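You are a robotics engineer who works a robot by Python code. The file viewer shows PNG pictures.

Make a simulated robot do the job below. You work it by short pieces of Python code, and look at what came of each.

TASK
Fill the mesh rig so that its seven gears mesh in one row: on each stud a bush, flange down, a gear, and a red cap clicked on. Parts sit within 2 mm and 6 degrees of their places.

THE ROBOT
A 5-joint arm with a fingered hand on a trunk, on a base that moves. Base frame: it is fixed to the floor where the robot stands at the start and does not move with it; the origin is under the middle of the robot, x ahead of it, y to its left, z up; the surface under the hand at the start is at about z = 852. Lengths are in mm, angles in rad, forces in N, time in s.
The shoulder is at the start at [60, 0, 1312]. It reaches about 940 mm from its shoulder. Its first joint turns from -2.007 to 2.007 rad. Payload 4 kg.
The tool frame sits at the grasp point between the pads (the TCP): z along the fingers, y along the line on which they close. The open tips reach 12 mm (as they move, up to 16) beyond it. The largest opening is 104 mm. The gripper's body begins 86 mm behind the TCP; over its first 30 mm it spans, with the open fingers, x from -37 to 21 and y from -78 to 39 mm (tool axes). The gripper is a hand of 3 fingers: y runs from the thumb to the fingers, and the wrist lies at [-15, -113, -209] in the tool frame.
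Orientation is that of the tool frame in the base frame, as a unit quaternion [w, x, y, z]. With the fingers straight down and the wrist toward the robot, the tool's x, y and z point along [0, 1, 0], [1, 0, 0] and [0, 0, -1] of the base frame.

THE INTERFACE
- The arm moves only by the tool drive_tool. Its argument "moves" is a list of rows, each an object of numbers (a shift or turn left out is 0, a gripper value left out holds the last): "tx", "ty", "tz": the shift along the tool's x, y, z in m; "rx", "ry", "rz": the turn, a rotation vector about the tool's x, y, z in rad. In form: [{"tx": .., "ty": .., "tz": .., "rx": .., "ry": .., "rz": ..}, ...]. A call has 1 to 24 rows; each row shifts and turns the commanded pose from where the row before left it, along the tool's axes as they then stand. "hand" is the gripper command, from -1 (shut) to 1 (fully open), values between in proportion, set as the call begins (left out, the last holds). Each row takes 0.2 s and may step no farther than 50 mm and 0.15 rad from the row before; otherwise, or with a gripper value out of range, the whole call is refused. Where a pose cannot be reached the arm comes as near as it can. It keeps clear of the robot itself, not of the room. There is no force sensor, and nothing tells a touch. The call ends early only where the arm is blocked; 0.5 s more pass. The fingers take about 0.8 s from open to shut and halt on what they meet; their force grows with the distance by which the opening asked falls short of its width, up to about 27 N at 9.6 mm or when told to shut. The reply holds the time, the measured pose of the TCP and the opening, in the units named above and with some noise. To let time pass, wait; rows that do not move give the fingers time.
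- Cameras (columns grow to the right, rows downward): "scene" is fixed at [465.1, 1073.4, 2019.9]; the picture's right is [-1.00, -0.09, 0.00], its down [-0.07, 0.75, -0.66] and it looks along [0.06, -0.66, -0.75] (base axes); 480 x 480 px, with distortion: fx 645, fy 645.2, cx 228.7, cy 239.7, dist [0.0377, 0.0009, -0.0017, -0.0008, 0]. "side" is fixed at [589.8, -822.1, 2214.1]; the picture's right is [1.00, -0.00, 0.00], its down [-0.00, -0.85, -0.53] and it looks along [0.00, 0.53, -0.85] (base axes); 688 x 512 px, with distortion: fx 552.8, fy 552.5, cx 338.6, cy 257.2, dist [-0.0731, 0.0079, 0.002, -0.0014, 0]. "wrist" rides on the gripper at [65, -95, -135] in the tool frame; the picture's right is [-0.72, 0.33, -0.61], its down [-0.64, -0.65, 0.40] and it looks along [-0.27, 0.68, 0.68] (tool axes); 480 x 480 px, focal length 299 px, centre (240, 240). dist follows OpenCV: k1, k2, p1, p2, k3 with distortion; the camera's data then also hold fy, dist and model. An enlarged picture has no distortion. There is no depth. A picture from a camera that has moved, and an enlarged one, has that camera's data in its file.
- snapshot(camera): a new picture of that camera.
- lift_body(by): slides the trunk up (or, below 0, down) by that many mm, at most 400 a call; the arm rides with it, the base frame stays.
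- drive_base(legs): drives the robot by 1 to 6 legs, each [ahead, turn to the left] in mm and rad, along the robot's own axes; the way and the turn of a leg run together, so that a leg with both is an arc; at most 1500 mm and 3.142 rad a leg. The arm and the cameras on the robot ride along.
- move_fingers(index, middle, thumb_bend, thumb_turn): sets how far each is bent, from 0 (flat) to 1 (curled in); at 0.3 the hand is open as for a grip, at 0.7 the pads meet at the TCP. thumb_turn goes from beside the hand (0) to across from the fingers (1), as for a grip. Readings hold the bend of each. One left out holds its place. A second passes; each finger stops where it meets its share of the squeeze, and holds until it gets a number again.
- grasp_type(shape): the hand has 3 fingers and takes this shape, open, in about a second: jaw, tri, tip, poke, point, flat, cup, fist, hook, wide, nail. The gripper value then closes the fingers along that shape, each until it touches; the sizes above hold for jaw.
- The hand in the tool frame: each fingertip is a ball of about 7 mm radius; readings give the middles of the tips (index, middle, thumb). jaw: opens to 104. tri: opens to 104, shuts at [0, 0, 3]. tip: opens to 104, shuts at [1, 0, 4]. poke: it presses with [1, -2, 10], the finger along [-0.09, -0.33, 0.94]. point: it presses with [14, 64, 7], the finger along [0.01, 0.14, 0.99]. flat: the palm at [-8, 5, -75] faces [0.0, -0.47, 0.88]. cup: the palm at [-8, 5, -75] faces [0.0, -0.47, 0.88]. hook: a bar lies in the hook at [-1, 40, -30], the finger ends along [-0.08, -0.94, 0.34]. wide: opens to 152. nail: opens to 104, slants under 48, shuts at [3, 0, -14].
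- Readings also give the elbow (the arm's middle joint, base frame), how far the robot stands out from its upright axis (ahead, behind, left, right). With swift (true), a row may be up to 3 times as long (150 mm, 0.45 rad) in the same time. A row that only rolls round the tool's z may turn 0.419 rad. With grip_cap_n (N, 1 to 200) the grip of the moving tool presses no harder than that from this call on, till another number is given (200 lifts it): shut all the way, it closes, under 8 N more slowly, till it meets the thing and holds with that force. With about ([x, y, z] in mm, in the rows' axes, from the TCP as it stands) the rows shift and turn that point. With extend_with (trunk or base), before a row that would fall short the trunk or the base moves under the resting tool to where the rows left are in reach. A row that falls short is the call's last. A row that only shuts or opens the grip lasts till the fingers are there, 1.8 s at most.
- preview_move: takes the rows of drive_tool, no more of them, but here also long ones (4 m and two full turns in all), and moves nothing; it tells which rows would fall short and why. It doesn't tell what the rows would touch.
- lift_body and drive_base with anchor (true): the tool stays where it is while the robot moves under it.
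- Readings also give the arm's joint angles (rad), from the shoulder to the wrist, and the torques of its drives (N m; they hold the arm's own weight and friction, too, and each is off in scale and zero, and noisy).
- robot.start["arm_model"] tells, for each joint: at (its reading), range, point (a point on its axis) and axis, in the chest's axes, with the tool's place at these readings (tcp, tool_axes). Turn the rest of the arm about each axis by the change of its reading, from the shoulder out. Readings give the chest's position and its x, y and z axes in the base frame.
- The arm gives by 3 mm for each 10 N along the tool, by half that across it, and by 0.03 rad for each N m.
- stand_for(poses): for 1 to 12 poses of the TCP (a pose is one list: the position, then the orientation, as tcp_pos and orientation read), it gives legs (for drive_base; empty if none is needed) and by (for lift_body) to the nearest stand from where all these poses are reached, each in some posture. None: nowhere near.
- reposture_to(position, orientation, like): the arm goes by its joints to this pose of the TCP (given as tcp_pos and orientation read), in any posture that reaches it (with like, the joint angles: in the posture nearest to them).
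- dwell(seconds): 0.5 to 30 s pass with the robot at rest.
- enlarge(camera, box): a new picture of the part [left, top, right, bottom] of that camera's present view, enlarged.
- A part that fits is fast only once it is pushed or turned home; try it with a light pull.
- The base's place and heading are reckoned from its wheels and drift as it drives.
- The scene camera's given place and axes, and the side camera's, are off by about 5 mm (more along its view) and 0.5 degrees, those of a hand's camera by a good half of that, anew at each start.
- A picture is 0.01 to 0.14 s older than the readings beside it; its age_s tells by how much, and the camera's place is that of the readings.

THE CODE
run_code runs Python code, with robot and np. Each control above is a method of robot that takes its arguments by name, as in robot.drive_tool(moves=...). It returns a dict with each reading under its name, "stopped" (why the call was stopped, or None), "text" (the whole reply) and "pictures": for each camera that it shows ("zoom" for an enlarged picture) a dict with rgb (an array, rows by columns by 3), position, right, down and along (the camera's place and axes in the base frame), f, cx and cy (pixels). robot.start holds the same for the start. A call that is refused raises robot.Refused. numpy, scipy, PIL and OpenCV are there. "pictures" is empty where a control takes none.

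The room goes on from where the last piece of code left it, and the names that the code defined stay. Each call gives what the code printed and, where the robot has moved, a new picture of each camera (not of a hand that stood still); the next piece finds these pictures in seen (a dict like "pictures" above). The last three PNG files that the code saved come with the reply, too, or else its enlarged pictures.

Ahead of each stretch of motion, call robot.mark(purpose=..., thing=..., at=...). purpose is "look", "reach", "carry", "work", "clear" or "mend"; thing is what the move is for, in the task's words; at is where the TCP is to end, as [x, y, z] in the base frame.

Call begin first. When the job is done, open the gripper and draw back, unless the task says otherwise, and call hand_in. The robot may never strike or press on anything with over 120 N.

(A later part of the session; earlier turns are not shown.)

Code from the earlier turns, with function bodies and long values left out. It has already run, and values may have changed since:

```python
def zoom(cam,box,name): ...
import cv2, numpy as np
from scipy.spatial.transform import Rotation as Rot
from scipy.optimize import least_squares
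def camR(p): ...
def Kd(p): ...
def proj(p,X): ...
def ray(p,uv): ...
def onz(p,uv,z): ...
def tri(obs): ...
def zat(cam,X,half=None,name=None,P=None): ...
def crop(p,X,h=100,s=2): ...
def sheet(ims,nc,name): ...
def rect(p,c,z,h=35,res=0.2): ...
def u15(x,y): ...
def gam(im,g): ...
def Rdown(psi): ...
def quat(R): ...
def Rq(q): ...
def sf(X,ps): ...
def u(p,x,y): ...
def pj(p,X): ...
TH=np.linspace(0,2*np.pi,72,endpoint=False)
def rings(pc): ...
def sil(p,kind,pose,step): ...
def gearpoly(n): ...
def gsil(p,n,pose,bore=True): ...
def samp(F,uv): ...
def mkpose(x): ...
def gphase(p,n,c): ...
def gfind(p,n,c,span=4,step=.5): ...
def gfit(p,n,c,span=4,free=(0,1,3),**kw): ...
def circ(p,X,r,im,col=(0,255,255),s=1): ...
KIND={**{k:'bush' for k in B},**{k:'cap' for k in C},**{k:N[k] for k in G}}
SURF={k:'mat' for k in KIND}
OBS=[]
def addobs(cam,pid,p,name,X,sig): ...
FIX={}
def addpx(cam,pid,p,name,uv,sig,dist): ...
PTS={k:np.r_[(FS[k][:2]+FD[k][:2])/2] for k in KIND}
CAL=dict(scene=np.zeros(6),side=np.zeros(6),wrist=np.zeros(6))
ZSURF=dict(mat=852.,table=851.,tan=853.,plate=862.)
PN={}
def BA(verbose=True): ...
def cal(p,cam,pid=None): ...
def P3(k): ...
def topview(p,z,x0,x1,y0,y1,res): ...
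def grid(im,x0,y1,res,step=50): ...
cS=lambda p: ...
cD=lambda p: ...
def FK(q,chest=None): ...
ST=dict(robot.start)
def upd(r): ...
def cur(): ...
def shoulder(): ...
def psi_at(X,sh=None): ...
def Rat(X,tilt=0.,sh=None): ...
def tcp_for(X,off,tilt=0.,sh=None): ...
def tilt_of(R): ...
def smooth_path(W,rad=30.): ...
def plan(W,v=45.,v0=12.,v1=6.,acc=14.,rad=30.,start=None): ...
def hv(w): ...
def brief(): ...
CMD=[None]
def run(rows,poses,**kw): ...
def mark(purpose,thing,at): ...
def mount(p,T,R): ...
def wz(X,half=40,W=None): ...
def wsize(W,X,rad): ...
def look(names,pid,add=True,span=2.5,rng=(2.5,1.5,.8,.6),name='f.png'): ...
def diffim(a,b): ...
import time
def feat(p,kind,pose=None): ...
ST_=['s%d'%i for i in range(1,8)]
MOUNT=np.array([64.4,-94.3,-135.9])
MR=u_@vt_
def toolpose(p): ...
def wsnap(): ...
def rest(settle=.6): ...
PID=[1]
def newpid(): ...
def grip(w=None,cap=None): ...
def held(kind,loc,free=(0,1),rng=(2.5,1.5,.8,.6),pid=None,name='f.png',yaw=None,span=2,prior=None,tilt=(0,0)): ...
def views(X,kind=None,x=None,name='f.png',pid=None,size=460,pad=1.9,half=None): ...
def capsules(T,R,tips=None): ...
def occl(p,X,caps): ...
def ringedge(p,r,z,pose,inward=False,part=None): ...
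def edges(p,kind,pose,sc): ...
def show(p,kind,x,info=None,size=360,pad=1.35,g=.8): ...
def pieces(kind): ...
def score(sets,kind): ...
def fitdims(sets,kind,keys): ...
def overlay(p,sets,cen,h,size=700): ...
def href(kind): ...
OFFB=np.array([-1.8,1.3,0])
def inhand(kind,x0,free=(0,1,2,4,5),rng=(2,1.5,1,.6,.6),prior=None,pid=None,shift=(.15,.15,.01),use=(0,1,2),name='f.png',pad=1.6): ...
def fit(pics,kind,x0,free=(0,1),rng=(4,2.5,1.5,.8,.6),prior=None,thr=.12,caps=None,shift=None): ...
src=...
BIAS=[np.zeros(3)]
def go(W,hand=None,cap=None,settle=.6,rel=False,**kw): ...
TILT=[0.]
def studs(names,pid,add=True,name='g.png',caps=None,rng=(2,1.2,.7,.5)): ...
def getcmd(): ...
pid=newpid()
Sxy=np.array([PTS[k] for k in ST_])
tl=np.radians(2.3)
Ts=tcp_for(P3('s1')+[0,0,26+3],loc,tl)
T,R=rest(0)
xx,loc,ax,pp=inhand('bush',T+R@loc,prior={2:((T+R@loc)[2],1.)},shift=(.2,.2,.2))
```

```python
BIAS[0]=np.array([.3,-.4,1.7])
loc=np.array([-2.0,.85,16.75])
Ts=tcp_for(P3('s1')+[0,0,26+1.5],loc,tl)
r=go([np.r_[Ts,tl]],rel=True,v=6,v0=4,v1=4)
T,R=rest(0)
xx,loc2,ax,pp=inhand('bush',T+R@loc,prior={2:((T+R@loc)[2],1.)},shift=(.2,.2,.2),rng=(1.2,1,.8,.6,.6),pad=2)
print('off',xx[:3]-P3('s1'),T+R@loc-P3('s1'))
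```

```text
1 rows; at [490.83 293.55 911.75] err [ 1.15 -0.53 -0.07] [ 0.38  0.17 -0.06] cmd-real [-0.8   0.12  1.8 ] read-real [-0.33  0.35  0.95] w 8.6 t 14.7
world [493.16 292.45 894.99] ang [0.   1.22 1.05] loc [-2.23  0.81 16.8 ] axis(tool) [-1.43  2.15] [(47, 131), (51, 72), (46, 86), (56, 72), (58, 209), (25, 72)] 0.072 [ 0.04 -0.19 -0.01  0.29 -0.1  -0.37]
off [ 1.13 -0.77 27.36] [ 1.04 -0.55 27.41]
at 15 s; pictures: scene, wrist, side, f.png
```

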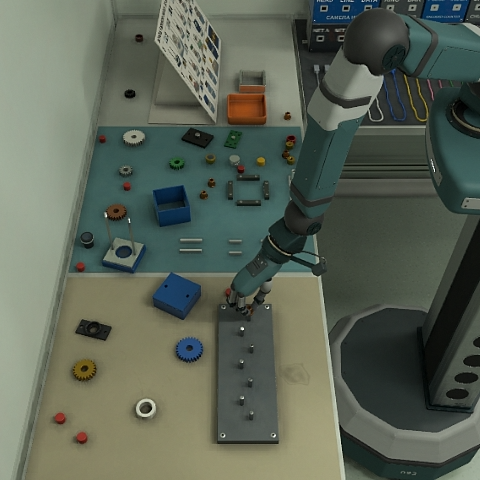

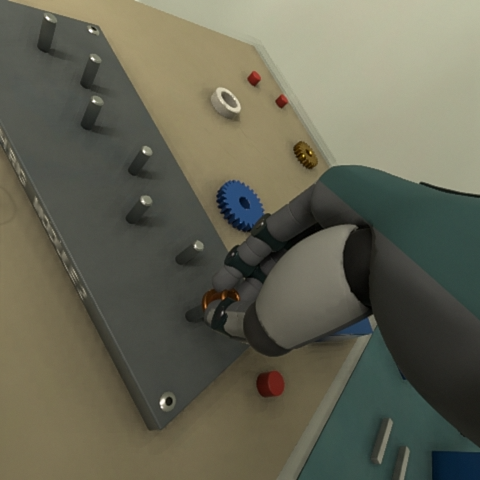

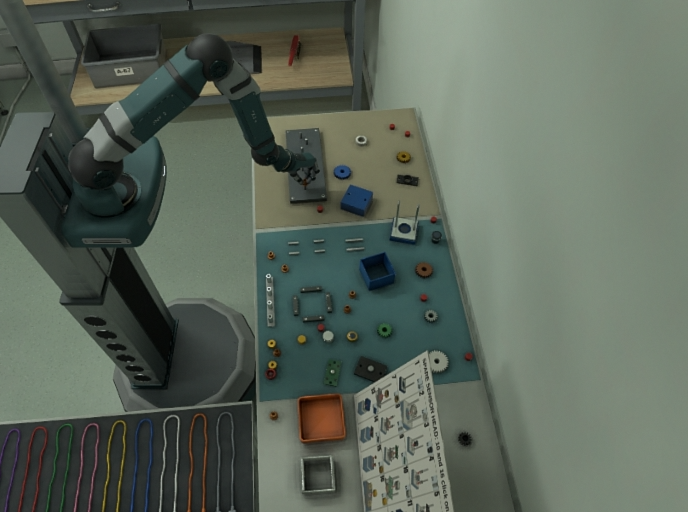

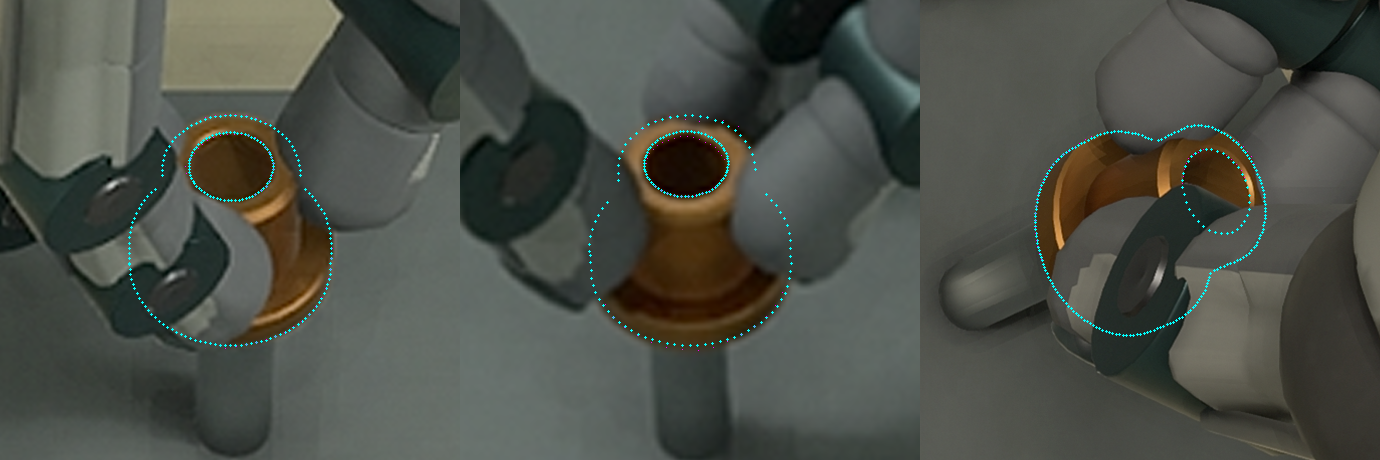

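```python
def ring(c,r,z): return np.c_[c[0]+r*np.cos(TH),c[1]+r*np.sin(TH),np.full(len(TH),c[2]+z)]
s=P3('s1');R_,t_=mkpose(xx)
sets_=[(ring(s,4,0),(0,255,0)),(ring(s,4,12),(0,255,0)),(ring([0,0,0],10.3,0)@R_.T+t_,(0,255,255))]
sheet([overlay(p,sets_,s+[0,0,20],20*p['f']/((s-p['position'])@p['along']),size=480) for p in pp],3,'f.png')
```

```text
at 15 s; pictures: f.png
```

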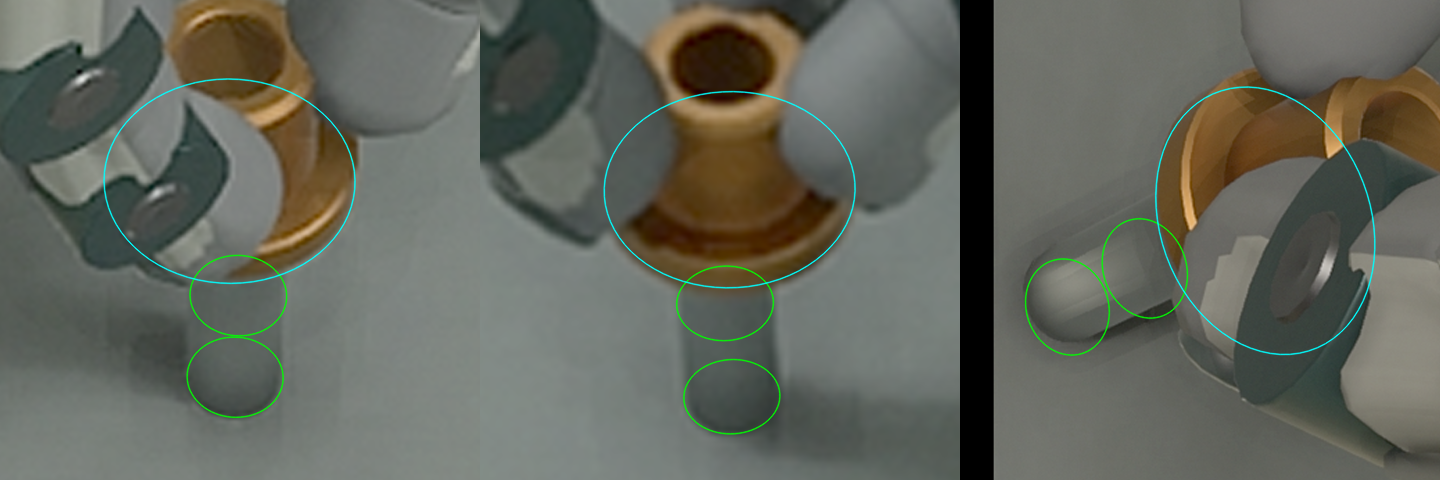

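```python
def nudge(ds,hand=None,cap=None,settle=.5):
    """ds: list of world shifts, one per row, from the commanded pose"""
    if CMD[0] is None: getcmd()
    T,R=CMD[0];rows=[];poses=[]
    for d in ds:
        T2=T+np.array(d[:3],float)
        if len(d)>3: TILT[0]+=d[3]
        R2=Rat(T2,TILT[0])@ROLL[0];rows.append(dict(zip(('tx','ty','tz','rx','ry','rz'),map(float,np.r_[R.T@(T2-T)/1000,Rot.from_matrix(R.T@R2).as_rotvec()]))));T,R=T2,R2;poses.append((T,R))
    a={}
    if hand is not None: a['hand']=hv(hand)
    if cap is not None: a['grip_cap_n']=cap
    r=run(rows,poses,**a);Tr,Rr=rest(settle);print('at',Tr,'cmd-real',T-Tr,'w',ST['width'],'tips',ST['fingertips'],'torq',ST['joint torques'],'t',ST['time_s']);return r
ROLL=[np.eye(3)]
r=nudge([(-.4,.45,-.3),(-.4,.45,-.7),(0,0,-1.5),(0,0,-2),(0,0,-2.5)])
T,R=rest(0)
xx,loc2,ax,pp=inhand('bush',T+R@loc,prior={2:((T+R@loc)[2],1.)},shift=(.15,.15,.5),rng=(1.5,1,.8,.6,.6),pad=2)
print('off',xx[:3]-P3('s1'),T+R@loc-P3('s1'))
```

```text
at [488.54 294.36 906.58] cmd-real [ 0.69  0.21 -0.02] w 8.3 tips [[7.2, 9.0, 3.6], [-11.1, 8.7, 3.3], [0.1, -10.8, 2.4]] torq [-1.21, -17.87, 1.85, -1.14, 0.07, -0.75, -0.2] t 16.1
world [491.79 293.24 889.25] ang [ 0.   -2.54 -0.55] loc [-2.74  1.42 17.4 ] axis(tool) [2.54 3.22] [(38, 128), (56, 72), (48, 87), (61, 72), (61, 208), (26, 72)] 0.091 [ 0.08  0.01  0.09  0.03  0.   -0.18]
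off [-0.25  0.02 21.62] [-1.15  0.32 22.25]
at 16 s; pictures: scene, wrist, side, f.png
```

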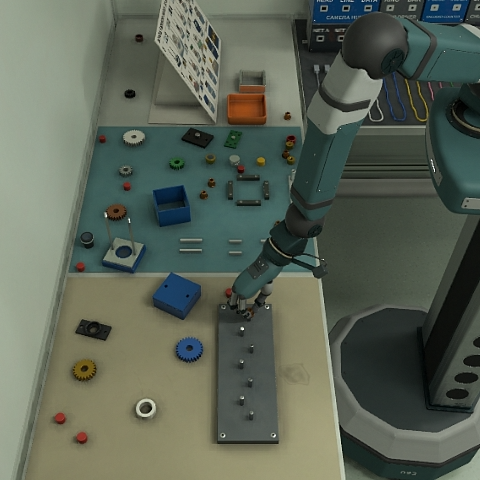

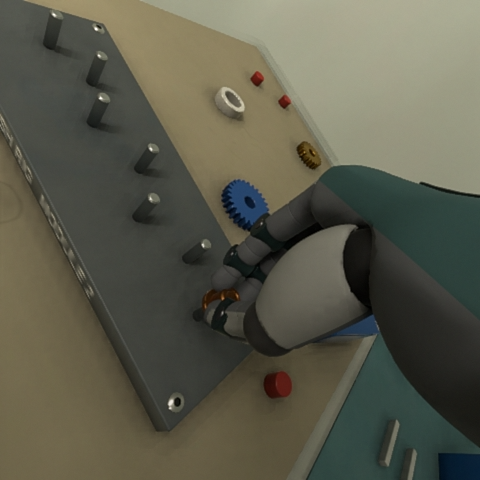

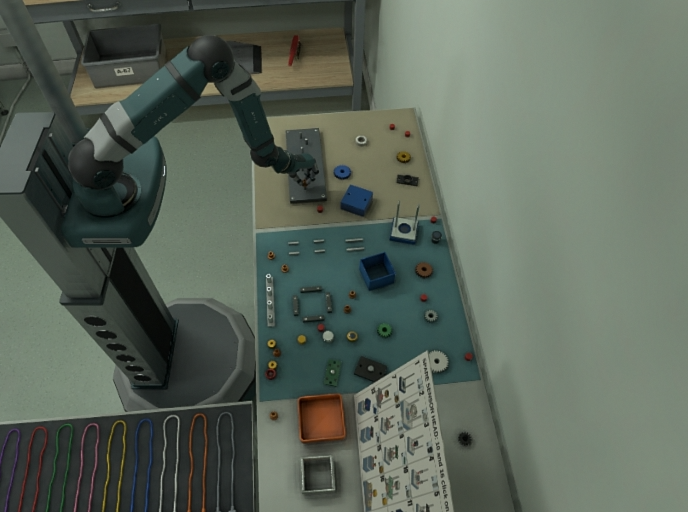

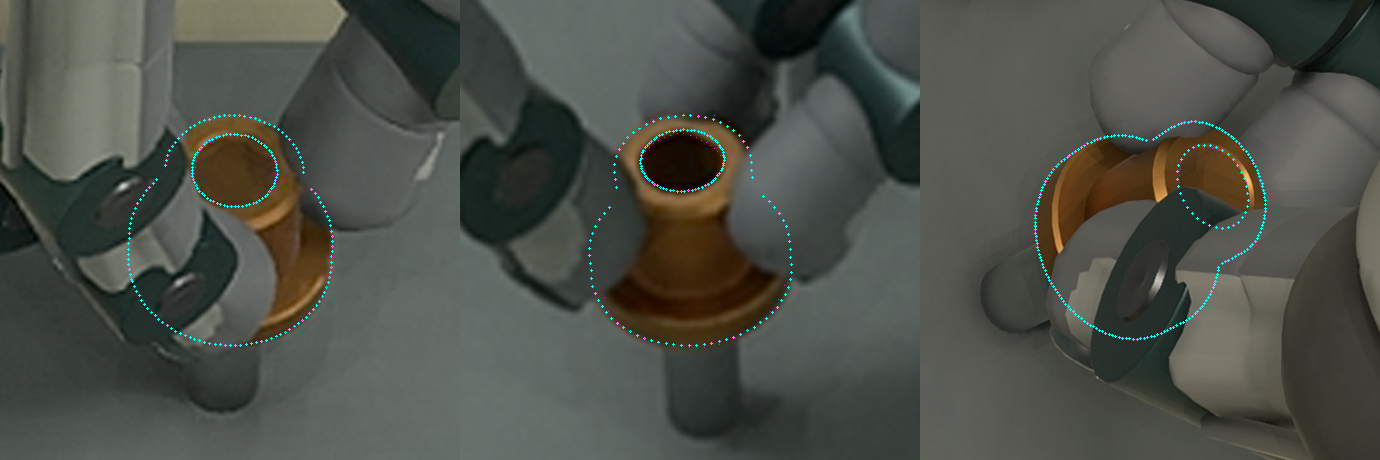

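```python
r=nudge([(.3,-.2,-2),(.3,-.2,-3),(0,0,-4),(0,0,-4),(0,0,-3.5),(0,0,-2.5)])
T,R=rest(0)
xx,loc2,ax,pp=inhand('bush',T+R@loc,prior={2:((T+R@loc)[2],1.)},shift=(.15,.15,.5),rng=(1.5,1,.8,.6,.6),pad=2.6)
print('off',xx[:3]-P3('s1'),T+R@loc-P3('s1'))
```

```text
at [490.06 292.59 888.3 ] cmd-real [-0.23  1.58 -0.74] w 8.2 tips [[7.2, 9.0, 3.6], [-11.0, 7.4, 2.5], [0.1, -10.8, 2.4]] torq [0.46, -17.68, 1.47, -0.7, 0.1, -0.62, -0.34] t 17.8
world [492.13 292.53 871.01] ang [ 0.   -1.52  1.53] loc [-1.18  1.04 17.34] axis(tool) [0.48 4.31] [(38, 127), (9, 72), (38, 86), (37, 72), (52, 209), (15, 72)] 0.07 [ 0.04  0.06 -0.01  0.04  0.67 -0.21]
off [ 0.09 -0.69  3.39] [ 0.35 -1.49  3.97]
at 18 s; pictures: scene, wrist, side, f.png
```

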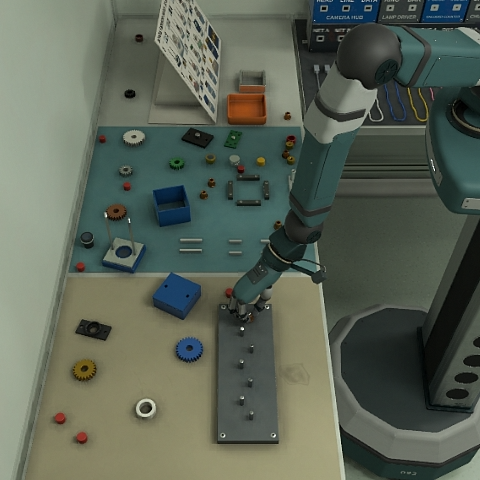

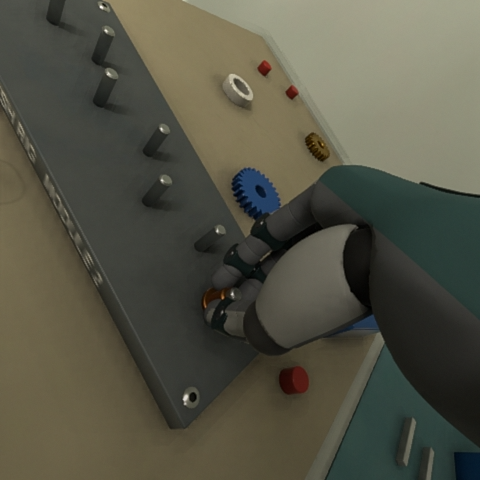

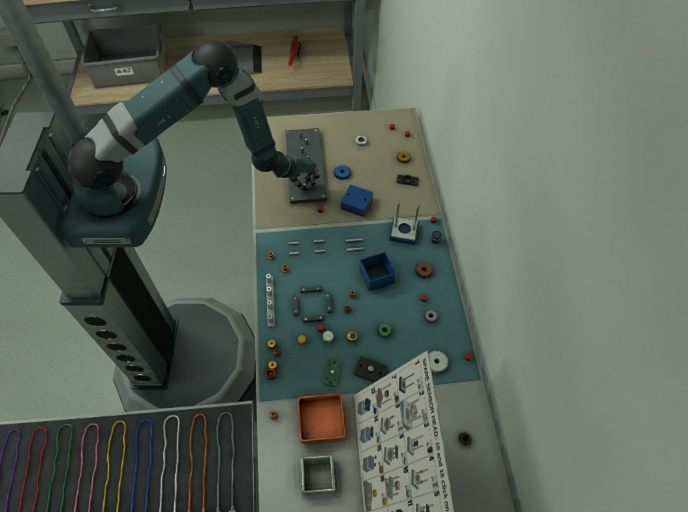

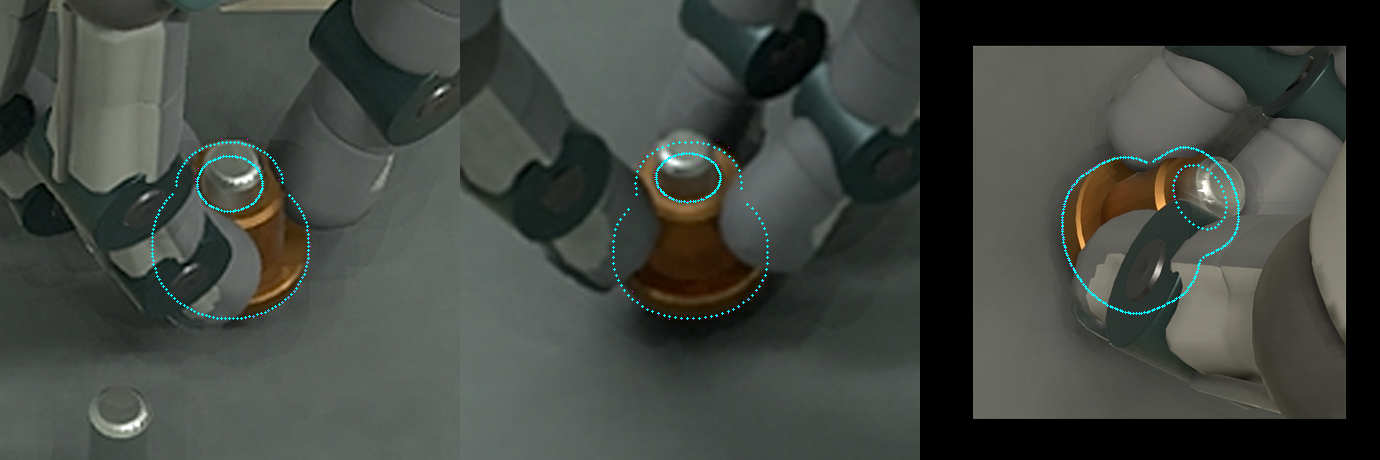

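```python
src=r'''
BIAS[0]=np.array([0.,0.,.6])
def release(w,thing):
    T,R=rest(0);mark('clear',thing,T+[0,0,30]);grip(w)
def reach(k,w,zt,off,hover=16,clear=915,via=(),thing='bush',tilt=0.):
    T,R=rest(0);Tg=tcp_for(P3(k)+[0,0,zt],off,tilt);mark('reach',thing,Tg)
    go([[T[0],T[1],max(clear+10,T[2]+25),TILT[0]],*via,[Tg[0],Tg[1],max(clear,Tg[2]+hover+18),tilt],np.r_[Tg+[0,0,hover],tilt]],hand=w,rad=22,v1=4)
def locate(k,name='f.png',rng=(3,2,1.2,.8,.6),others=()):
    """where the part is in the frame that the hand camera's pose gives now"""
    T,R=rest(0);caps=capsules(T,R);kind=KIND[k];c=P3(k);X=c+[0,0,href(kind)];W=wsnap();pid=newpid()
    p=cal(wz(X,wsize(W,X,17 if isinstance(kind,str) else kind+6),W),'wrist')
    x,info=(fit(p,kind,c,rng=rng,caps=caps) if isinstance(kind,str) else gfit(p,kind,c,span=3,caps=caps))
    print(k,x[:3],np.degrees(x[3]).round(2),'d',x[:2]-c[:2],info['n'],info['med']);show(p,kind,x,info,size=480).save(name);return x,p,pid
'''
exec(src)
release(20,'bush')
reach('b4',20,17,OFFB)
x,p,pid=locate('b4')
ps=cS(zat('scene',P3('s1')));x1,info=fit(ps,'bush',P3('s1'),rng=(1.5,1,.6));print(x1[:3]-P3('s1'));show(ps,'bush',P3('s1'),size=480,pad=2).save('g.png')
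```

```text
grip w 20.8 [0.63, 0.63, 0.61, 1.0] [[5.9, 16.8, 4.3], [-11.0, 17.1, 4.2], [0.1, -17.5, 1.3]] t 19.1 None
11 rows; at [440.25   7.75 882.12] err [-0.42 -0.51 -2.62] [0.07 0.15 0.01] cmd-real [0.42 0.51 3.22] read-real [0.65 2.65 0.78] w 17.8 t 21.7
b4 [440.98   5.92 851.74] 0.0 d [-0.96 -0.52] [(130, 207), (46, 72)] 0.103
[0.03 0.13 0.  ]
at 22 s; pictures: scene, wrist, side, f.png, g.png
```

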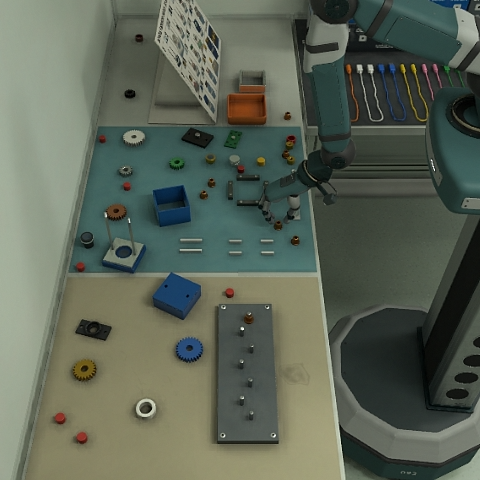

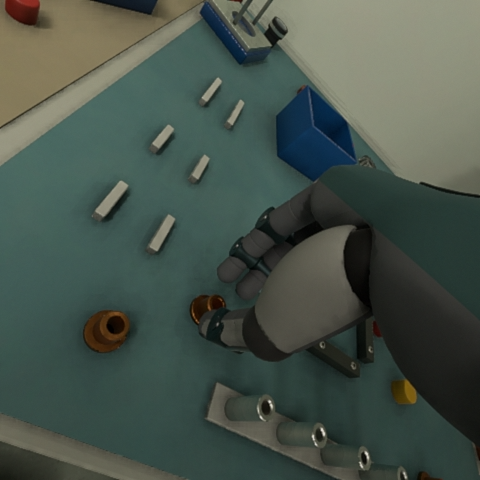

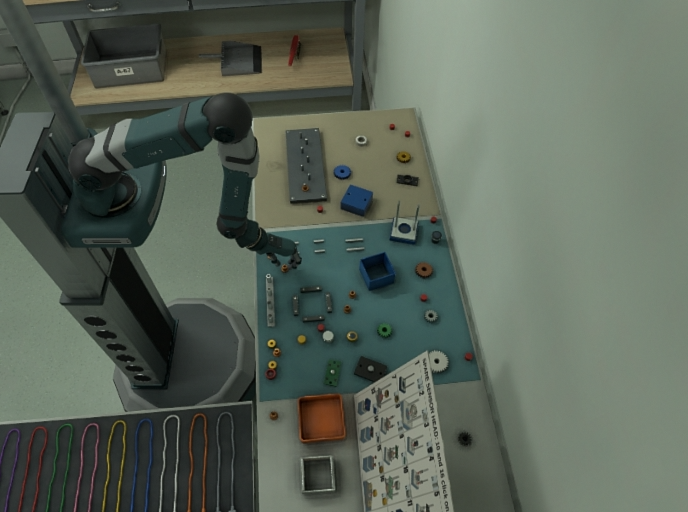

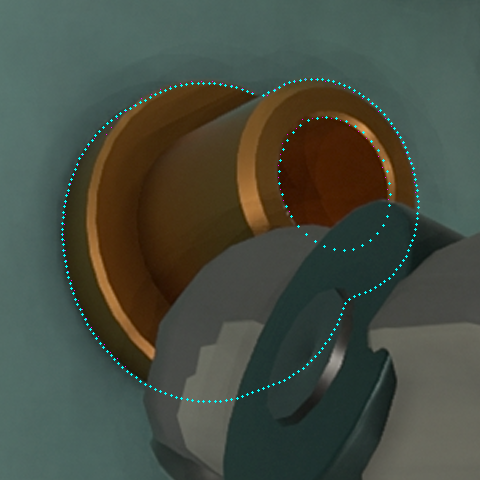

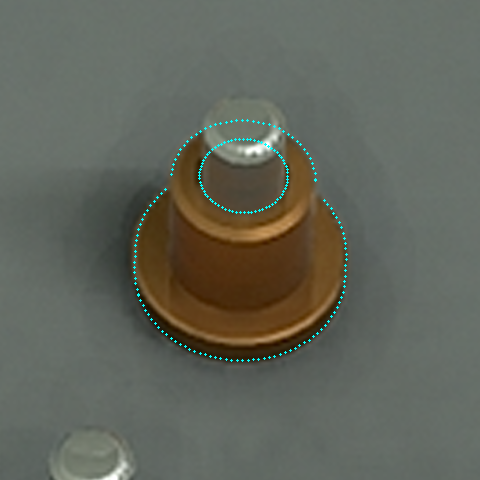

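```python
def fkpos():
    T,R,_=FK(ST['joint angles']);A=np.array(ST['chest axes']).T;return A@T+ST['chest position']
print(fkpos(),cur()[0],rest(0)[0],CMD[0][0],ST['chest position'])
xb=x[:3].copy()
Tg=tcp_for(xb+[0,0,17.],OFFB)
r=go([Tg],rel=True,v=8,v0=5,v1=3)
print(fkpos(),cur()[0],rest(0)[0],CMD[0][0],ST['chest position'])
for i in range(3): print(rest(.5)[0])
xx,loc,ax,pp=inhand('bush',P3('b4'),free=(0,1),shift=(.2,.2,2))
```

```text
[439.71   9.07 883.41] [440.9  10.4 882.9] [440.25   7.75 882.12] [440.67   8.26 885.34] [-0.6, -0.1, 1311.5]
2 rows; at [441.34   9.9  872.14] err [1.62 2.16 3.4 ] [-0.06  0.14  0.05] cmd-real [-1.2  -1.65 -0.17] read-real [-0.84 -0.6   0.36] w 17.8 t 22.3
[439.63   8.96 871.96] [440.5   9.3 872.5] [441.34   9.9  872.14] [440.14   8.25 871.96] [-0.6, -0.1, 1311.4]
[441.34   9.9  872.14]
[441.34   9.9  872.14]
[441.34   9.9  872.14]
world [441.97   6.41 851.74] ang [0. 0. 0.] loc [-3.53  0.67 20.39] axis(tool) [0.14 0.06] [(99, 113), (72, 72), (75, 90), (72, 72), (101, 208), (42, 72)] 0.106 [-0.02  0.11 -0.03  0.1  -0.1  -2.02]
at 22 s; pictures: scene, wrist, side, f.png
```

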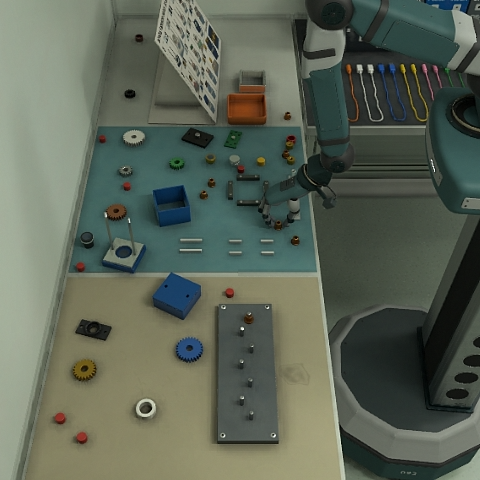

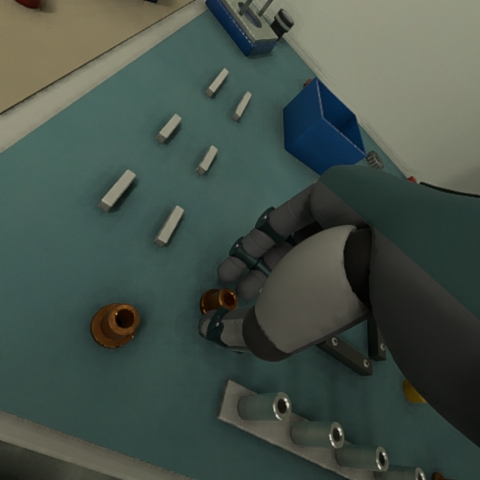

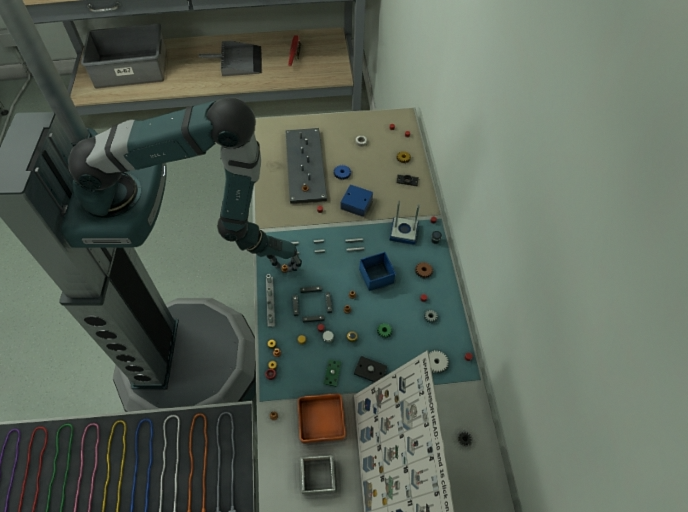

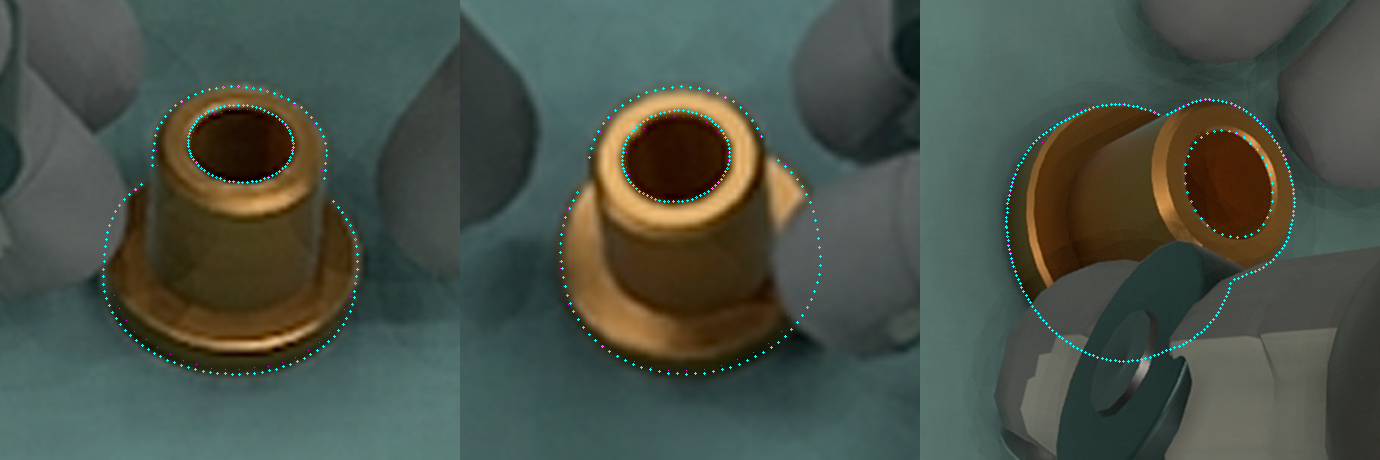

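```python
src=r'''
OLDP=set(range(0,PID[0]+1))
def BA(verbose=True):
    names=sorted({o[4] for o in OBS if o[4] not in FIX});pids=sorted({o[1] for o in OBS if o[0]=='wrist'});sn=list(ZSURF)
    x0=np.r_[CAL['scene'],CAL['side'],CAL['wrist'],[ZSURF[s] for s in sn],np.concatenate([PTS[k] for k in names]),np.concatenate([PN.get(i,np.zeros(6)) for i in pids])]
    a=18+len(sn);b=a+2*len(names)
    ci=np.array([['scene','side','wrist'].index(o[0]) for o in OBS]);pi=np.array([pids.index(o[1]) if o[0]=='wrist' else -1 for o in OBS])
    pos=np.array([o[2] for o in OBS]);R=np.array([o[3] for o in OBS]);V=np.array([o[5] for o in OBS]);sg=np.array([o[6] for o in OBS])
    ni=np.array([names.index(o[4]) if o[4] not in FIX else -1 for o in OBS]);fx=np.array([FIX.get(o[4],np.zeros(3)) for o in OBS])
    si=np.array([sn.index(SURF[k]) for k in names]);hh=np.array([href(KIND[k]) for k in names])
    ps=np.array([[1.2,1.2,1.2,2,2,2] if i in OLDP else PSIG.get(i,[.7,.7,.7,2.5,2.5,2.5]) for i in pids])
    def res(x,full=False):
        c=x[:18].reshape(3,6);zs=x[18:a];P=np.c_[x[a:b].reshape(-1,2),zs[si]+hh];pn=np.vstack([x[b:].reshape(-1,6),np.zeros(6)])
        X=np.where(ni[:,None]>=0,P[ni],fx);d=c[ci]+pn[pi]*(ni>=0)[:,None]
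        v=np.einsum('nij,nj->ni',R,X-pos)-d[:,:3];v=Rot.from_rotvec(-d[:,3:]*1e-3).apply(v);v/=np.linalg.norm(v,axis=1,keepdims=True)
        e=(v-V)/sg[:,None]
        if full: return e
        e=e/np.sqrt(np.sqrt(1+(e**2).sum(1,keepdims=True)/4))
        pr=np.r_[c[0]/[5,5,9,9,9,9],c[1]/[5,5,9,9,9,9],c[2]/[3,3,4,5,5,5],(pn[:-1]/ps).ravel(),(zs[0]-852)/1.,(zs[0]-zs[1]-2)/2,(zs[2]-zs[0])/1,(zs[3]-zs[2]-16)/4]
        return np.r_[e.ravel(),pr]
    so=least_squares(res,x0,max_nfev=12);x=so.x;cov=np.linalg.inv(so.jac.T@so.jac);sd=np.sqrt(np.diag(cov))
    for i,k in enumerate(['scene','side','wrist']): CAL[k]=x[6*i:6*i+6]
    for i,s in enumerate(sn): ZSURF[s]=x[18+i]
    for i,k in enumerate(names): PTS[k]=x[a+2*i:a+2*i+2]
    for i,k in enumerate(pids): PN[k]=x[b+6*i:b+6*i+6]
    e=np.linalg.norm(res(x,True),axis=1)
    if verbose:
        for i,k in enumerate(CAL): print(k,CAL[k],'+-',sd[6*i:6*i+6])
        print({s:(float(round(ZSURF[s],2)),float(round(sd[18+i],2))) for i,s in enumerate(sn)})
    bad=[(o[0],o[1],o[4],float(round(v,1))) for o,v in zip(OBS,e) if v>3.5]
    if verbose or bad: print('rms',np.sqrt((e**2).mean()).round(2),'bad',bad)
    return {k:sd[a+2*i:a+2*i+2] for i,k in enumerate(names)}
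PSIG={};CURP=[None]
def setpose(p):
    T,R=CMD[0];A=MR@R.T;p=dict(p);p['given']=(p['position'],camR(p));p.update(position=T+R@MOUNT,right=A[0],down=A[1],along=A[2]);return p
def wsnap(): return setpose(robot.snapshot(camera='wrist')['pictures']['wrist'])
def wz(X,half=40,W=None):
    W=W or wsnap();return setpose(zat('wrist',X,half=half,P={'wrist':cal(W,'wrist',CURP[0])}))
def rest(settle=.6):
    if settle: time.sleep(settle)
    if CMD[0] is None: getcmd()
    T,R=CMD[0];d=PN.get(CURP[0])
    if d is None: return T.copy(),R.copy()
    A=MR@R.T;R2=Rot.from_rotvec(A.T@d[3:]*1e-3).as_matrix()@R;return T+R@MOUNT+A.T@d[:3]-R2@MOUNT,R2
def run(rows,poses,**kw):
    CURP[0]=None
    for i in range(0,len(rows),24):
        r=upd(robot.drive_tool(moves=rows[i:i+24],**(kw if i==0 else {})))
        if r['stopped']: print('STOPPED',r['stopped']);CMD[0]=None;return r
    CMD[0]=poses[-1];return r
def reloc(names,name='g.png',rng=(2,1.2,.7,.5),span=2.5,verbose=False,sig=None):
    CURP[0]=None;T,R=rest(0);caps=capsules(T,R);W=wsnap();Wc=cal(W,'wrist');pid=newpid();ims=[];txt=[];out={}
    if sig is not None: PSIG[pid]=sig
    for k in names:
        kind=KIND[k];c=P3(k);X=c+[0,0,href(kind)];uv=pj(Wc,X)[0]
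        if (uv<10).any() or (uv>470).any() or (X-Wc['position'])@Wc['along']<30: continue
        p=cal(wz(X,wsize(W,X,{'studtop':8,'bush':17,'cap':16}.get(kind) or kind+6),W),'wrist')
        if kind=='bush' and SURF[k]=='plate': p['bore']=False
        x,info=(fit(p,kind,c,rng=rng,caps=caps) if isinstance(kind,str) else gfit(p,kind,c,span=span,caps=caps))
        ok=info['n'][0][0]>(.6 if kind=='studtop' else .42)*info['n'][0][1] and info['med']<(.15 if isinstance(kind,str) else .2)
        txt.append('%s %s%s'%(k,(x[:2]-c[:2]).round(1),'' if ok else ' BAD'));ims.append(show(p,kind,x,info,size=240,pad=1.4))
        if ok: addobs('wrist',pid,p,k,x[:3]+[0,0,href(kind)],.1 if kind=='studtop' else .15);out[k]=x
    if ims and name: sheet(ims,min(6,len(ims)),name)
    if out: BA(verbose);CURP[0]=pid
    T2,R2=rest(0);print('; '.join(txt));print('true-cmd',T2-T,np.degrees(Rot.from_matrix(R.T@R2).as_rotvec()),'fk-cmd',fkpos()-T);return out
def inhand(kind,x0,free=(0,1,2,4,5),rng=(2,1.5,1,.6,.6),prior=None,shift=(.2,.2,.15),use=(0,1,2),name='f.png',pad=1.6,bore=True):
    T,R=rest(0);caps=capsules(T,R);x0=np.r_[x0,np.zeros(6-len(x0))];X=x0[:3]+[0,0,7]
    W=wsnap();pp=[cS(zat('scene',X)),cD(zat('side',X)),cal(wz(X,wsize(W,X,20 if isinstance(kind,str) else kind+6),W),'wrist',CURP[0])]
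    for p in pp: p['bore']=bore
    xx,info=fit([pp[i] for i in use],kind,x0,free=free,rng=rng,caps=caps,shift=[shift[i] for i in use],prior=prior)
    loc=R.T@(xx[:3]-T);ax=R.T@mkpose(xx)[0][:,2]
    print('world',xx[:3],'ang',np.degrees(xx[3:]),'loc',loc,'axis(tool)',np.degrees(ax[:2]),[a for a,b in info['n']],info['med'],info['sh'].ravel())
    sheet([show(p,kind,xx,info,size=460,pad=pad) for p in pp],3,name);return xx,loc,ax,pp
def go(W,hand=None,cap=None,settle=.6,rel=False,**kw):
    """W: wanted TCP waypoints. rel: share of the measured offset between command and arm that is kept"""
    if CMD[0] is None: getcmd()
    b=(CMD[0][0]-rest(0)[0])*float(rel)
    W2=[np.r_[np.array(w[:3],float)+b,w[3] if len(w)>3 else TILT[0]] for w in W]
    rows,poses=plan(W2,start=CMD[0],**kw);a={};TILT[0]=W2[-1][3]
    if hand is not None: a['hand']=hv(hand)
    if cap is not None: a['grip_cap_n']=cap
    r=run(rows,poses,**a);T,R=rest(settle)
    print(len(rows),'rows; cmd',T,'read-cmd',cur()[0]-T,'fk-cmd',fkpos()-T,'w',ST['width'],'t',ST['time_s']);return r
def moved(k):
    """a part is about to be moved: keep its old place as a past landmark"""
    n=k+'_was%d'%PID[0];OBS[:]=[(o[:4]+(n,)+o[5:]) if o[4]==k else o for o in OBS];KIND[n]=KIND[k];SURF[n]=SURF[k];PTS[n]=PTS[k].copy()
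'''
exec(src)
# fingertip sightings at the start had the jitter of two readings in them
OBS[:]=[(o[:6]+(o[6]*2,)) if o[4] in FIX else o for o in OBS]
o=reloc(['b4','b5','c5'],verbose=True)
T,R=rest(0);print(T,R.T@(P3('b4')-T))
```

```text
scene [ 5.71 -1.06  7.81 -2.63 -5.26 -3.4 ] +- [2.31 1.41 3.3  0.79 1.33 1.49]
side [-1.65  3.12  0.17  8.42  4.73  1.19] +- [2.43 1.51 3.26 0.83 1.49 1.69]
wrist [-0.22  0.85  1.49  0.89  2.67 -1.76] +- [0.7  0.77 1.05 2.   1.55 1.69]
{'mat': (852.05, 0.78), 'table': (849.79, 0.86), 'tan': (851.62, 0.84), 'plate': (867.92, 0.83)}
rms 0.58 bad []
b4 [ 0.5 -0.6]; b5 [ 0.2 -0.5]
true-cmd [-0.13  0.39 -0.32] [0.03 0.04 0.  ] fk-cmd [-0.51  0.71  0.  ]
[440.01   8.64 871.64] [-2.05  1.91 19.59]
at 22 s; pictures: g.png
```

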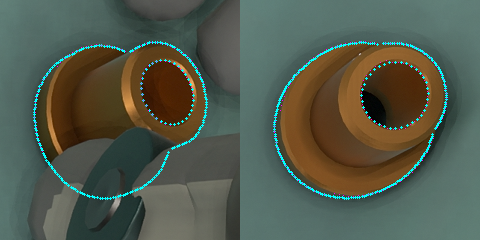

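```python
OFFB=np.array([-2.1,1.1,0])
Tg=tcp_for(P3('b4')+[0,0,17.],OFFB)
go([Tg],rel=.7,v=6,v0=4,v1=3,settle=.2)
grip(4.);time.sleep(.4)
xb=P3('b4');moved('b4')
o=reloc(['b5'],name=None)
xx,loc,ax,pp=inhand('bush',xb,prior={2:(xb[2],.3)})
```

```text
1 rows; cmd [440.9    8.42 869.28] read-cmd [-1.1   0.38  0.12] fk-cmd [-1.84  0.62 -0.7 ] w 17.8 t 22.8
grip w 7.8 [0.68, 0.68, 0.67, 1.0] [[5.7, 9.8, 3.6], [-11.1, 10.0, 4.4], [-0.3, -9.3, 3.2]] t 23.9 None
b5 [ 0.9 -0.5]
true-cmd [-0.49  0.25 -0.27] [ 0.05  0.02 -0.  ] fk-cmd [-1.85  0.62 -0.61]
world [443.12   6.2  852.52] ang [ 0.   -0.52  0.9 ] loc [-2.43  2.76 16.49] axis(tool) [0.55 0.85] [58, 57, 32, 72, 60, 31] 0.101 [ 0.05 -0.1  -0.05 -0.09  0.04 -0.06]
at 24 s; pictures: scene, wrist, side, f.png
```

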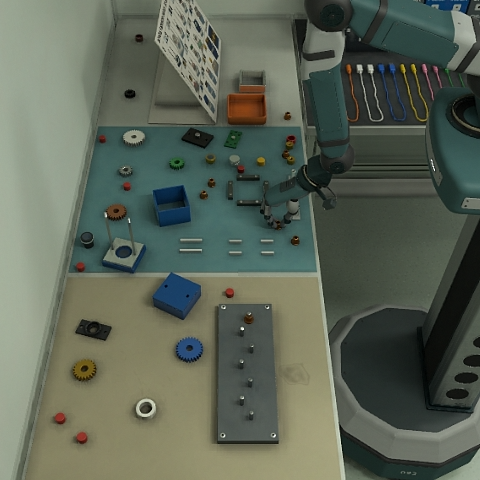

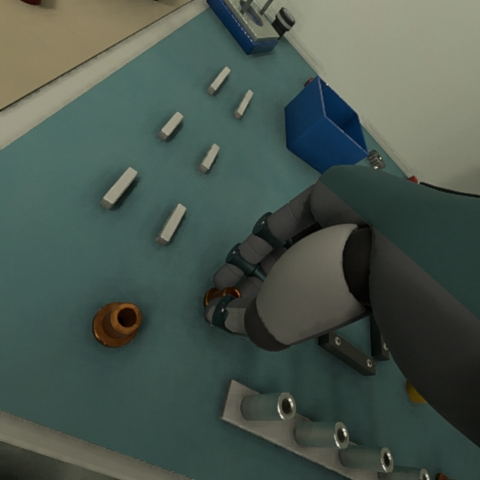

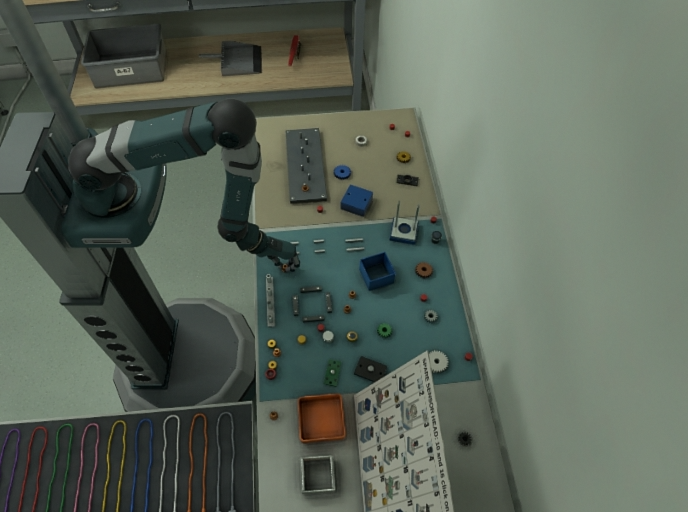

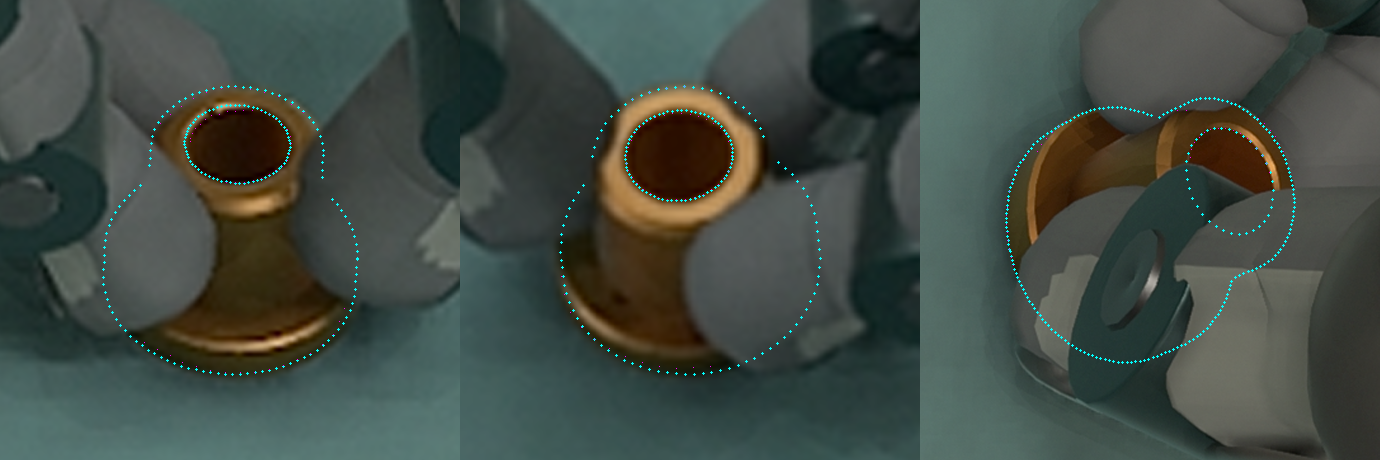

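```python
src=r'''
def carry(s,loc,zb,thing,clear=928,via=(),tilt=0.,rad=24):
    """zb: height of the part's underside over the plate at the hover"""
    T,R=rest(0);Ts=tcp_for(P3(s)+[0,0,zb],loc,tilt);mark('carry',thing,tcp_for(P3(s),loc,tilt));zc=max(clear,Ts[2]+16)
    go([[T[0],T[1],zc,TILT[0]],*via,[Ts[0],Ts[1],zc,tilt],np.r_[Ts,tilt]],rad=rad,v1=3.5)
FREE=ST_[1:]
def rigmarks(s): return [k for k in ST_ if k!=s and k not in COVERED]
COVERED=set()
def aim(s,kind,loc,extra=(),x0=None,**kw):
    reloc(rigmarks(s)+list(extra));T,R=rest(0);c=T+R@loc
    xx,loc2,ax,pp=inhand(kind,c if x0 is None else np.r_[c,x0],prior={2:(c[2],1.)},**kw);off=xx[:3]-P3(s);print('OFF',off);return xx,loc2,off
'''
exec(src)
OFFB=np.array([-2.3,2.,0]);COVERED.add('s1')
carry('s2',loc,26+3,'bush')
xx,loc,off=aim('s2','bush',loc,extra=['c5'])
```

```text
12 rows; cmd [500.34 332.92 913.48] read-cmd [-0.24 -0.32  2.72] fk-cmd [-1.13 -0.23  1.67] w 6.4 t 26.8
s3 [-1.5  1.1]; s4 [-1.6  0.8]; s5 [-1.3  0.5]; s6 [-1.3  0.3]; s7 [-1.1  0.1]; c5 [-2.2  2.5]
true-cmd [ 0.44 -0.64  0.93] [-0.01 -0.11 -0.04] fk-cmd [-1.13 -0.23  1.67]
world [503.65 331.54 898.55] ang [ 0.   -0.42  0.43] loc [-2.24  1.9  15.86] axis(tool) [-0.03  0.61] [57, 72, 49, 72, 68, 31] 0.094 [-0.02 -0.09  0.15 -0.16 -0.1   0.06]
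OFF [ 0.29 -1.54 30.72]
at 27 s; pictures: scene, wrist, side, g.png, f.png
```

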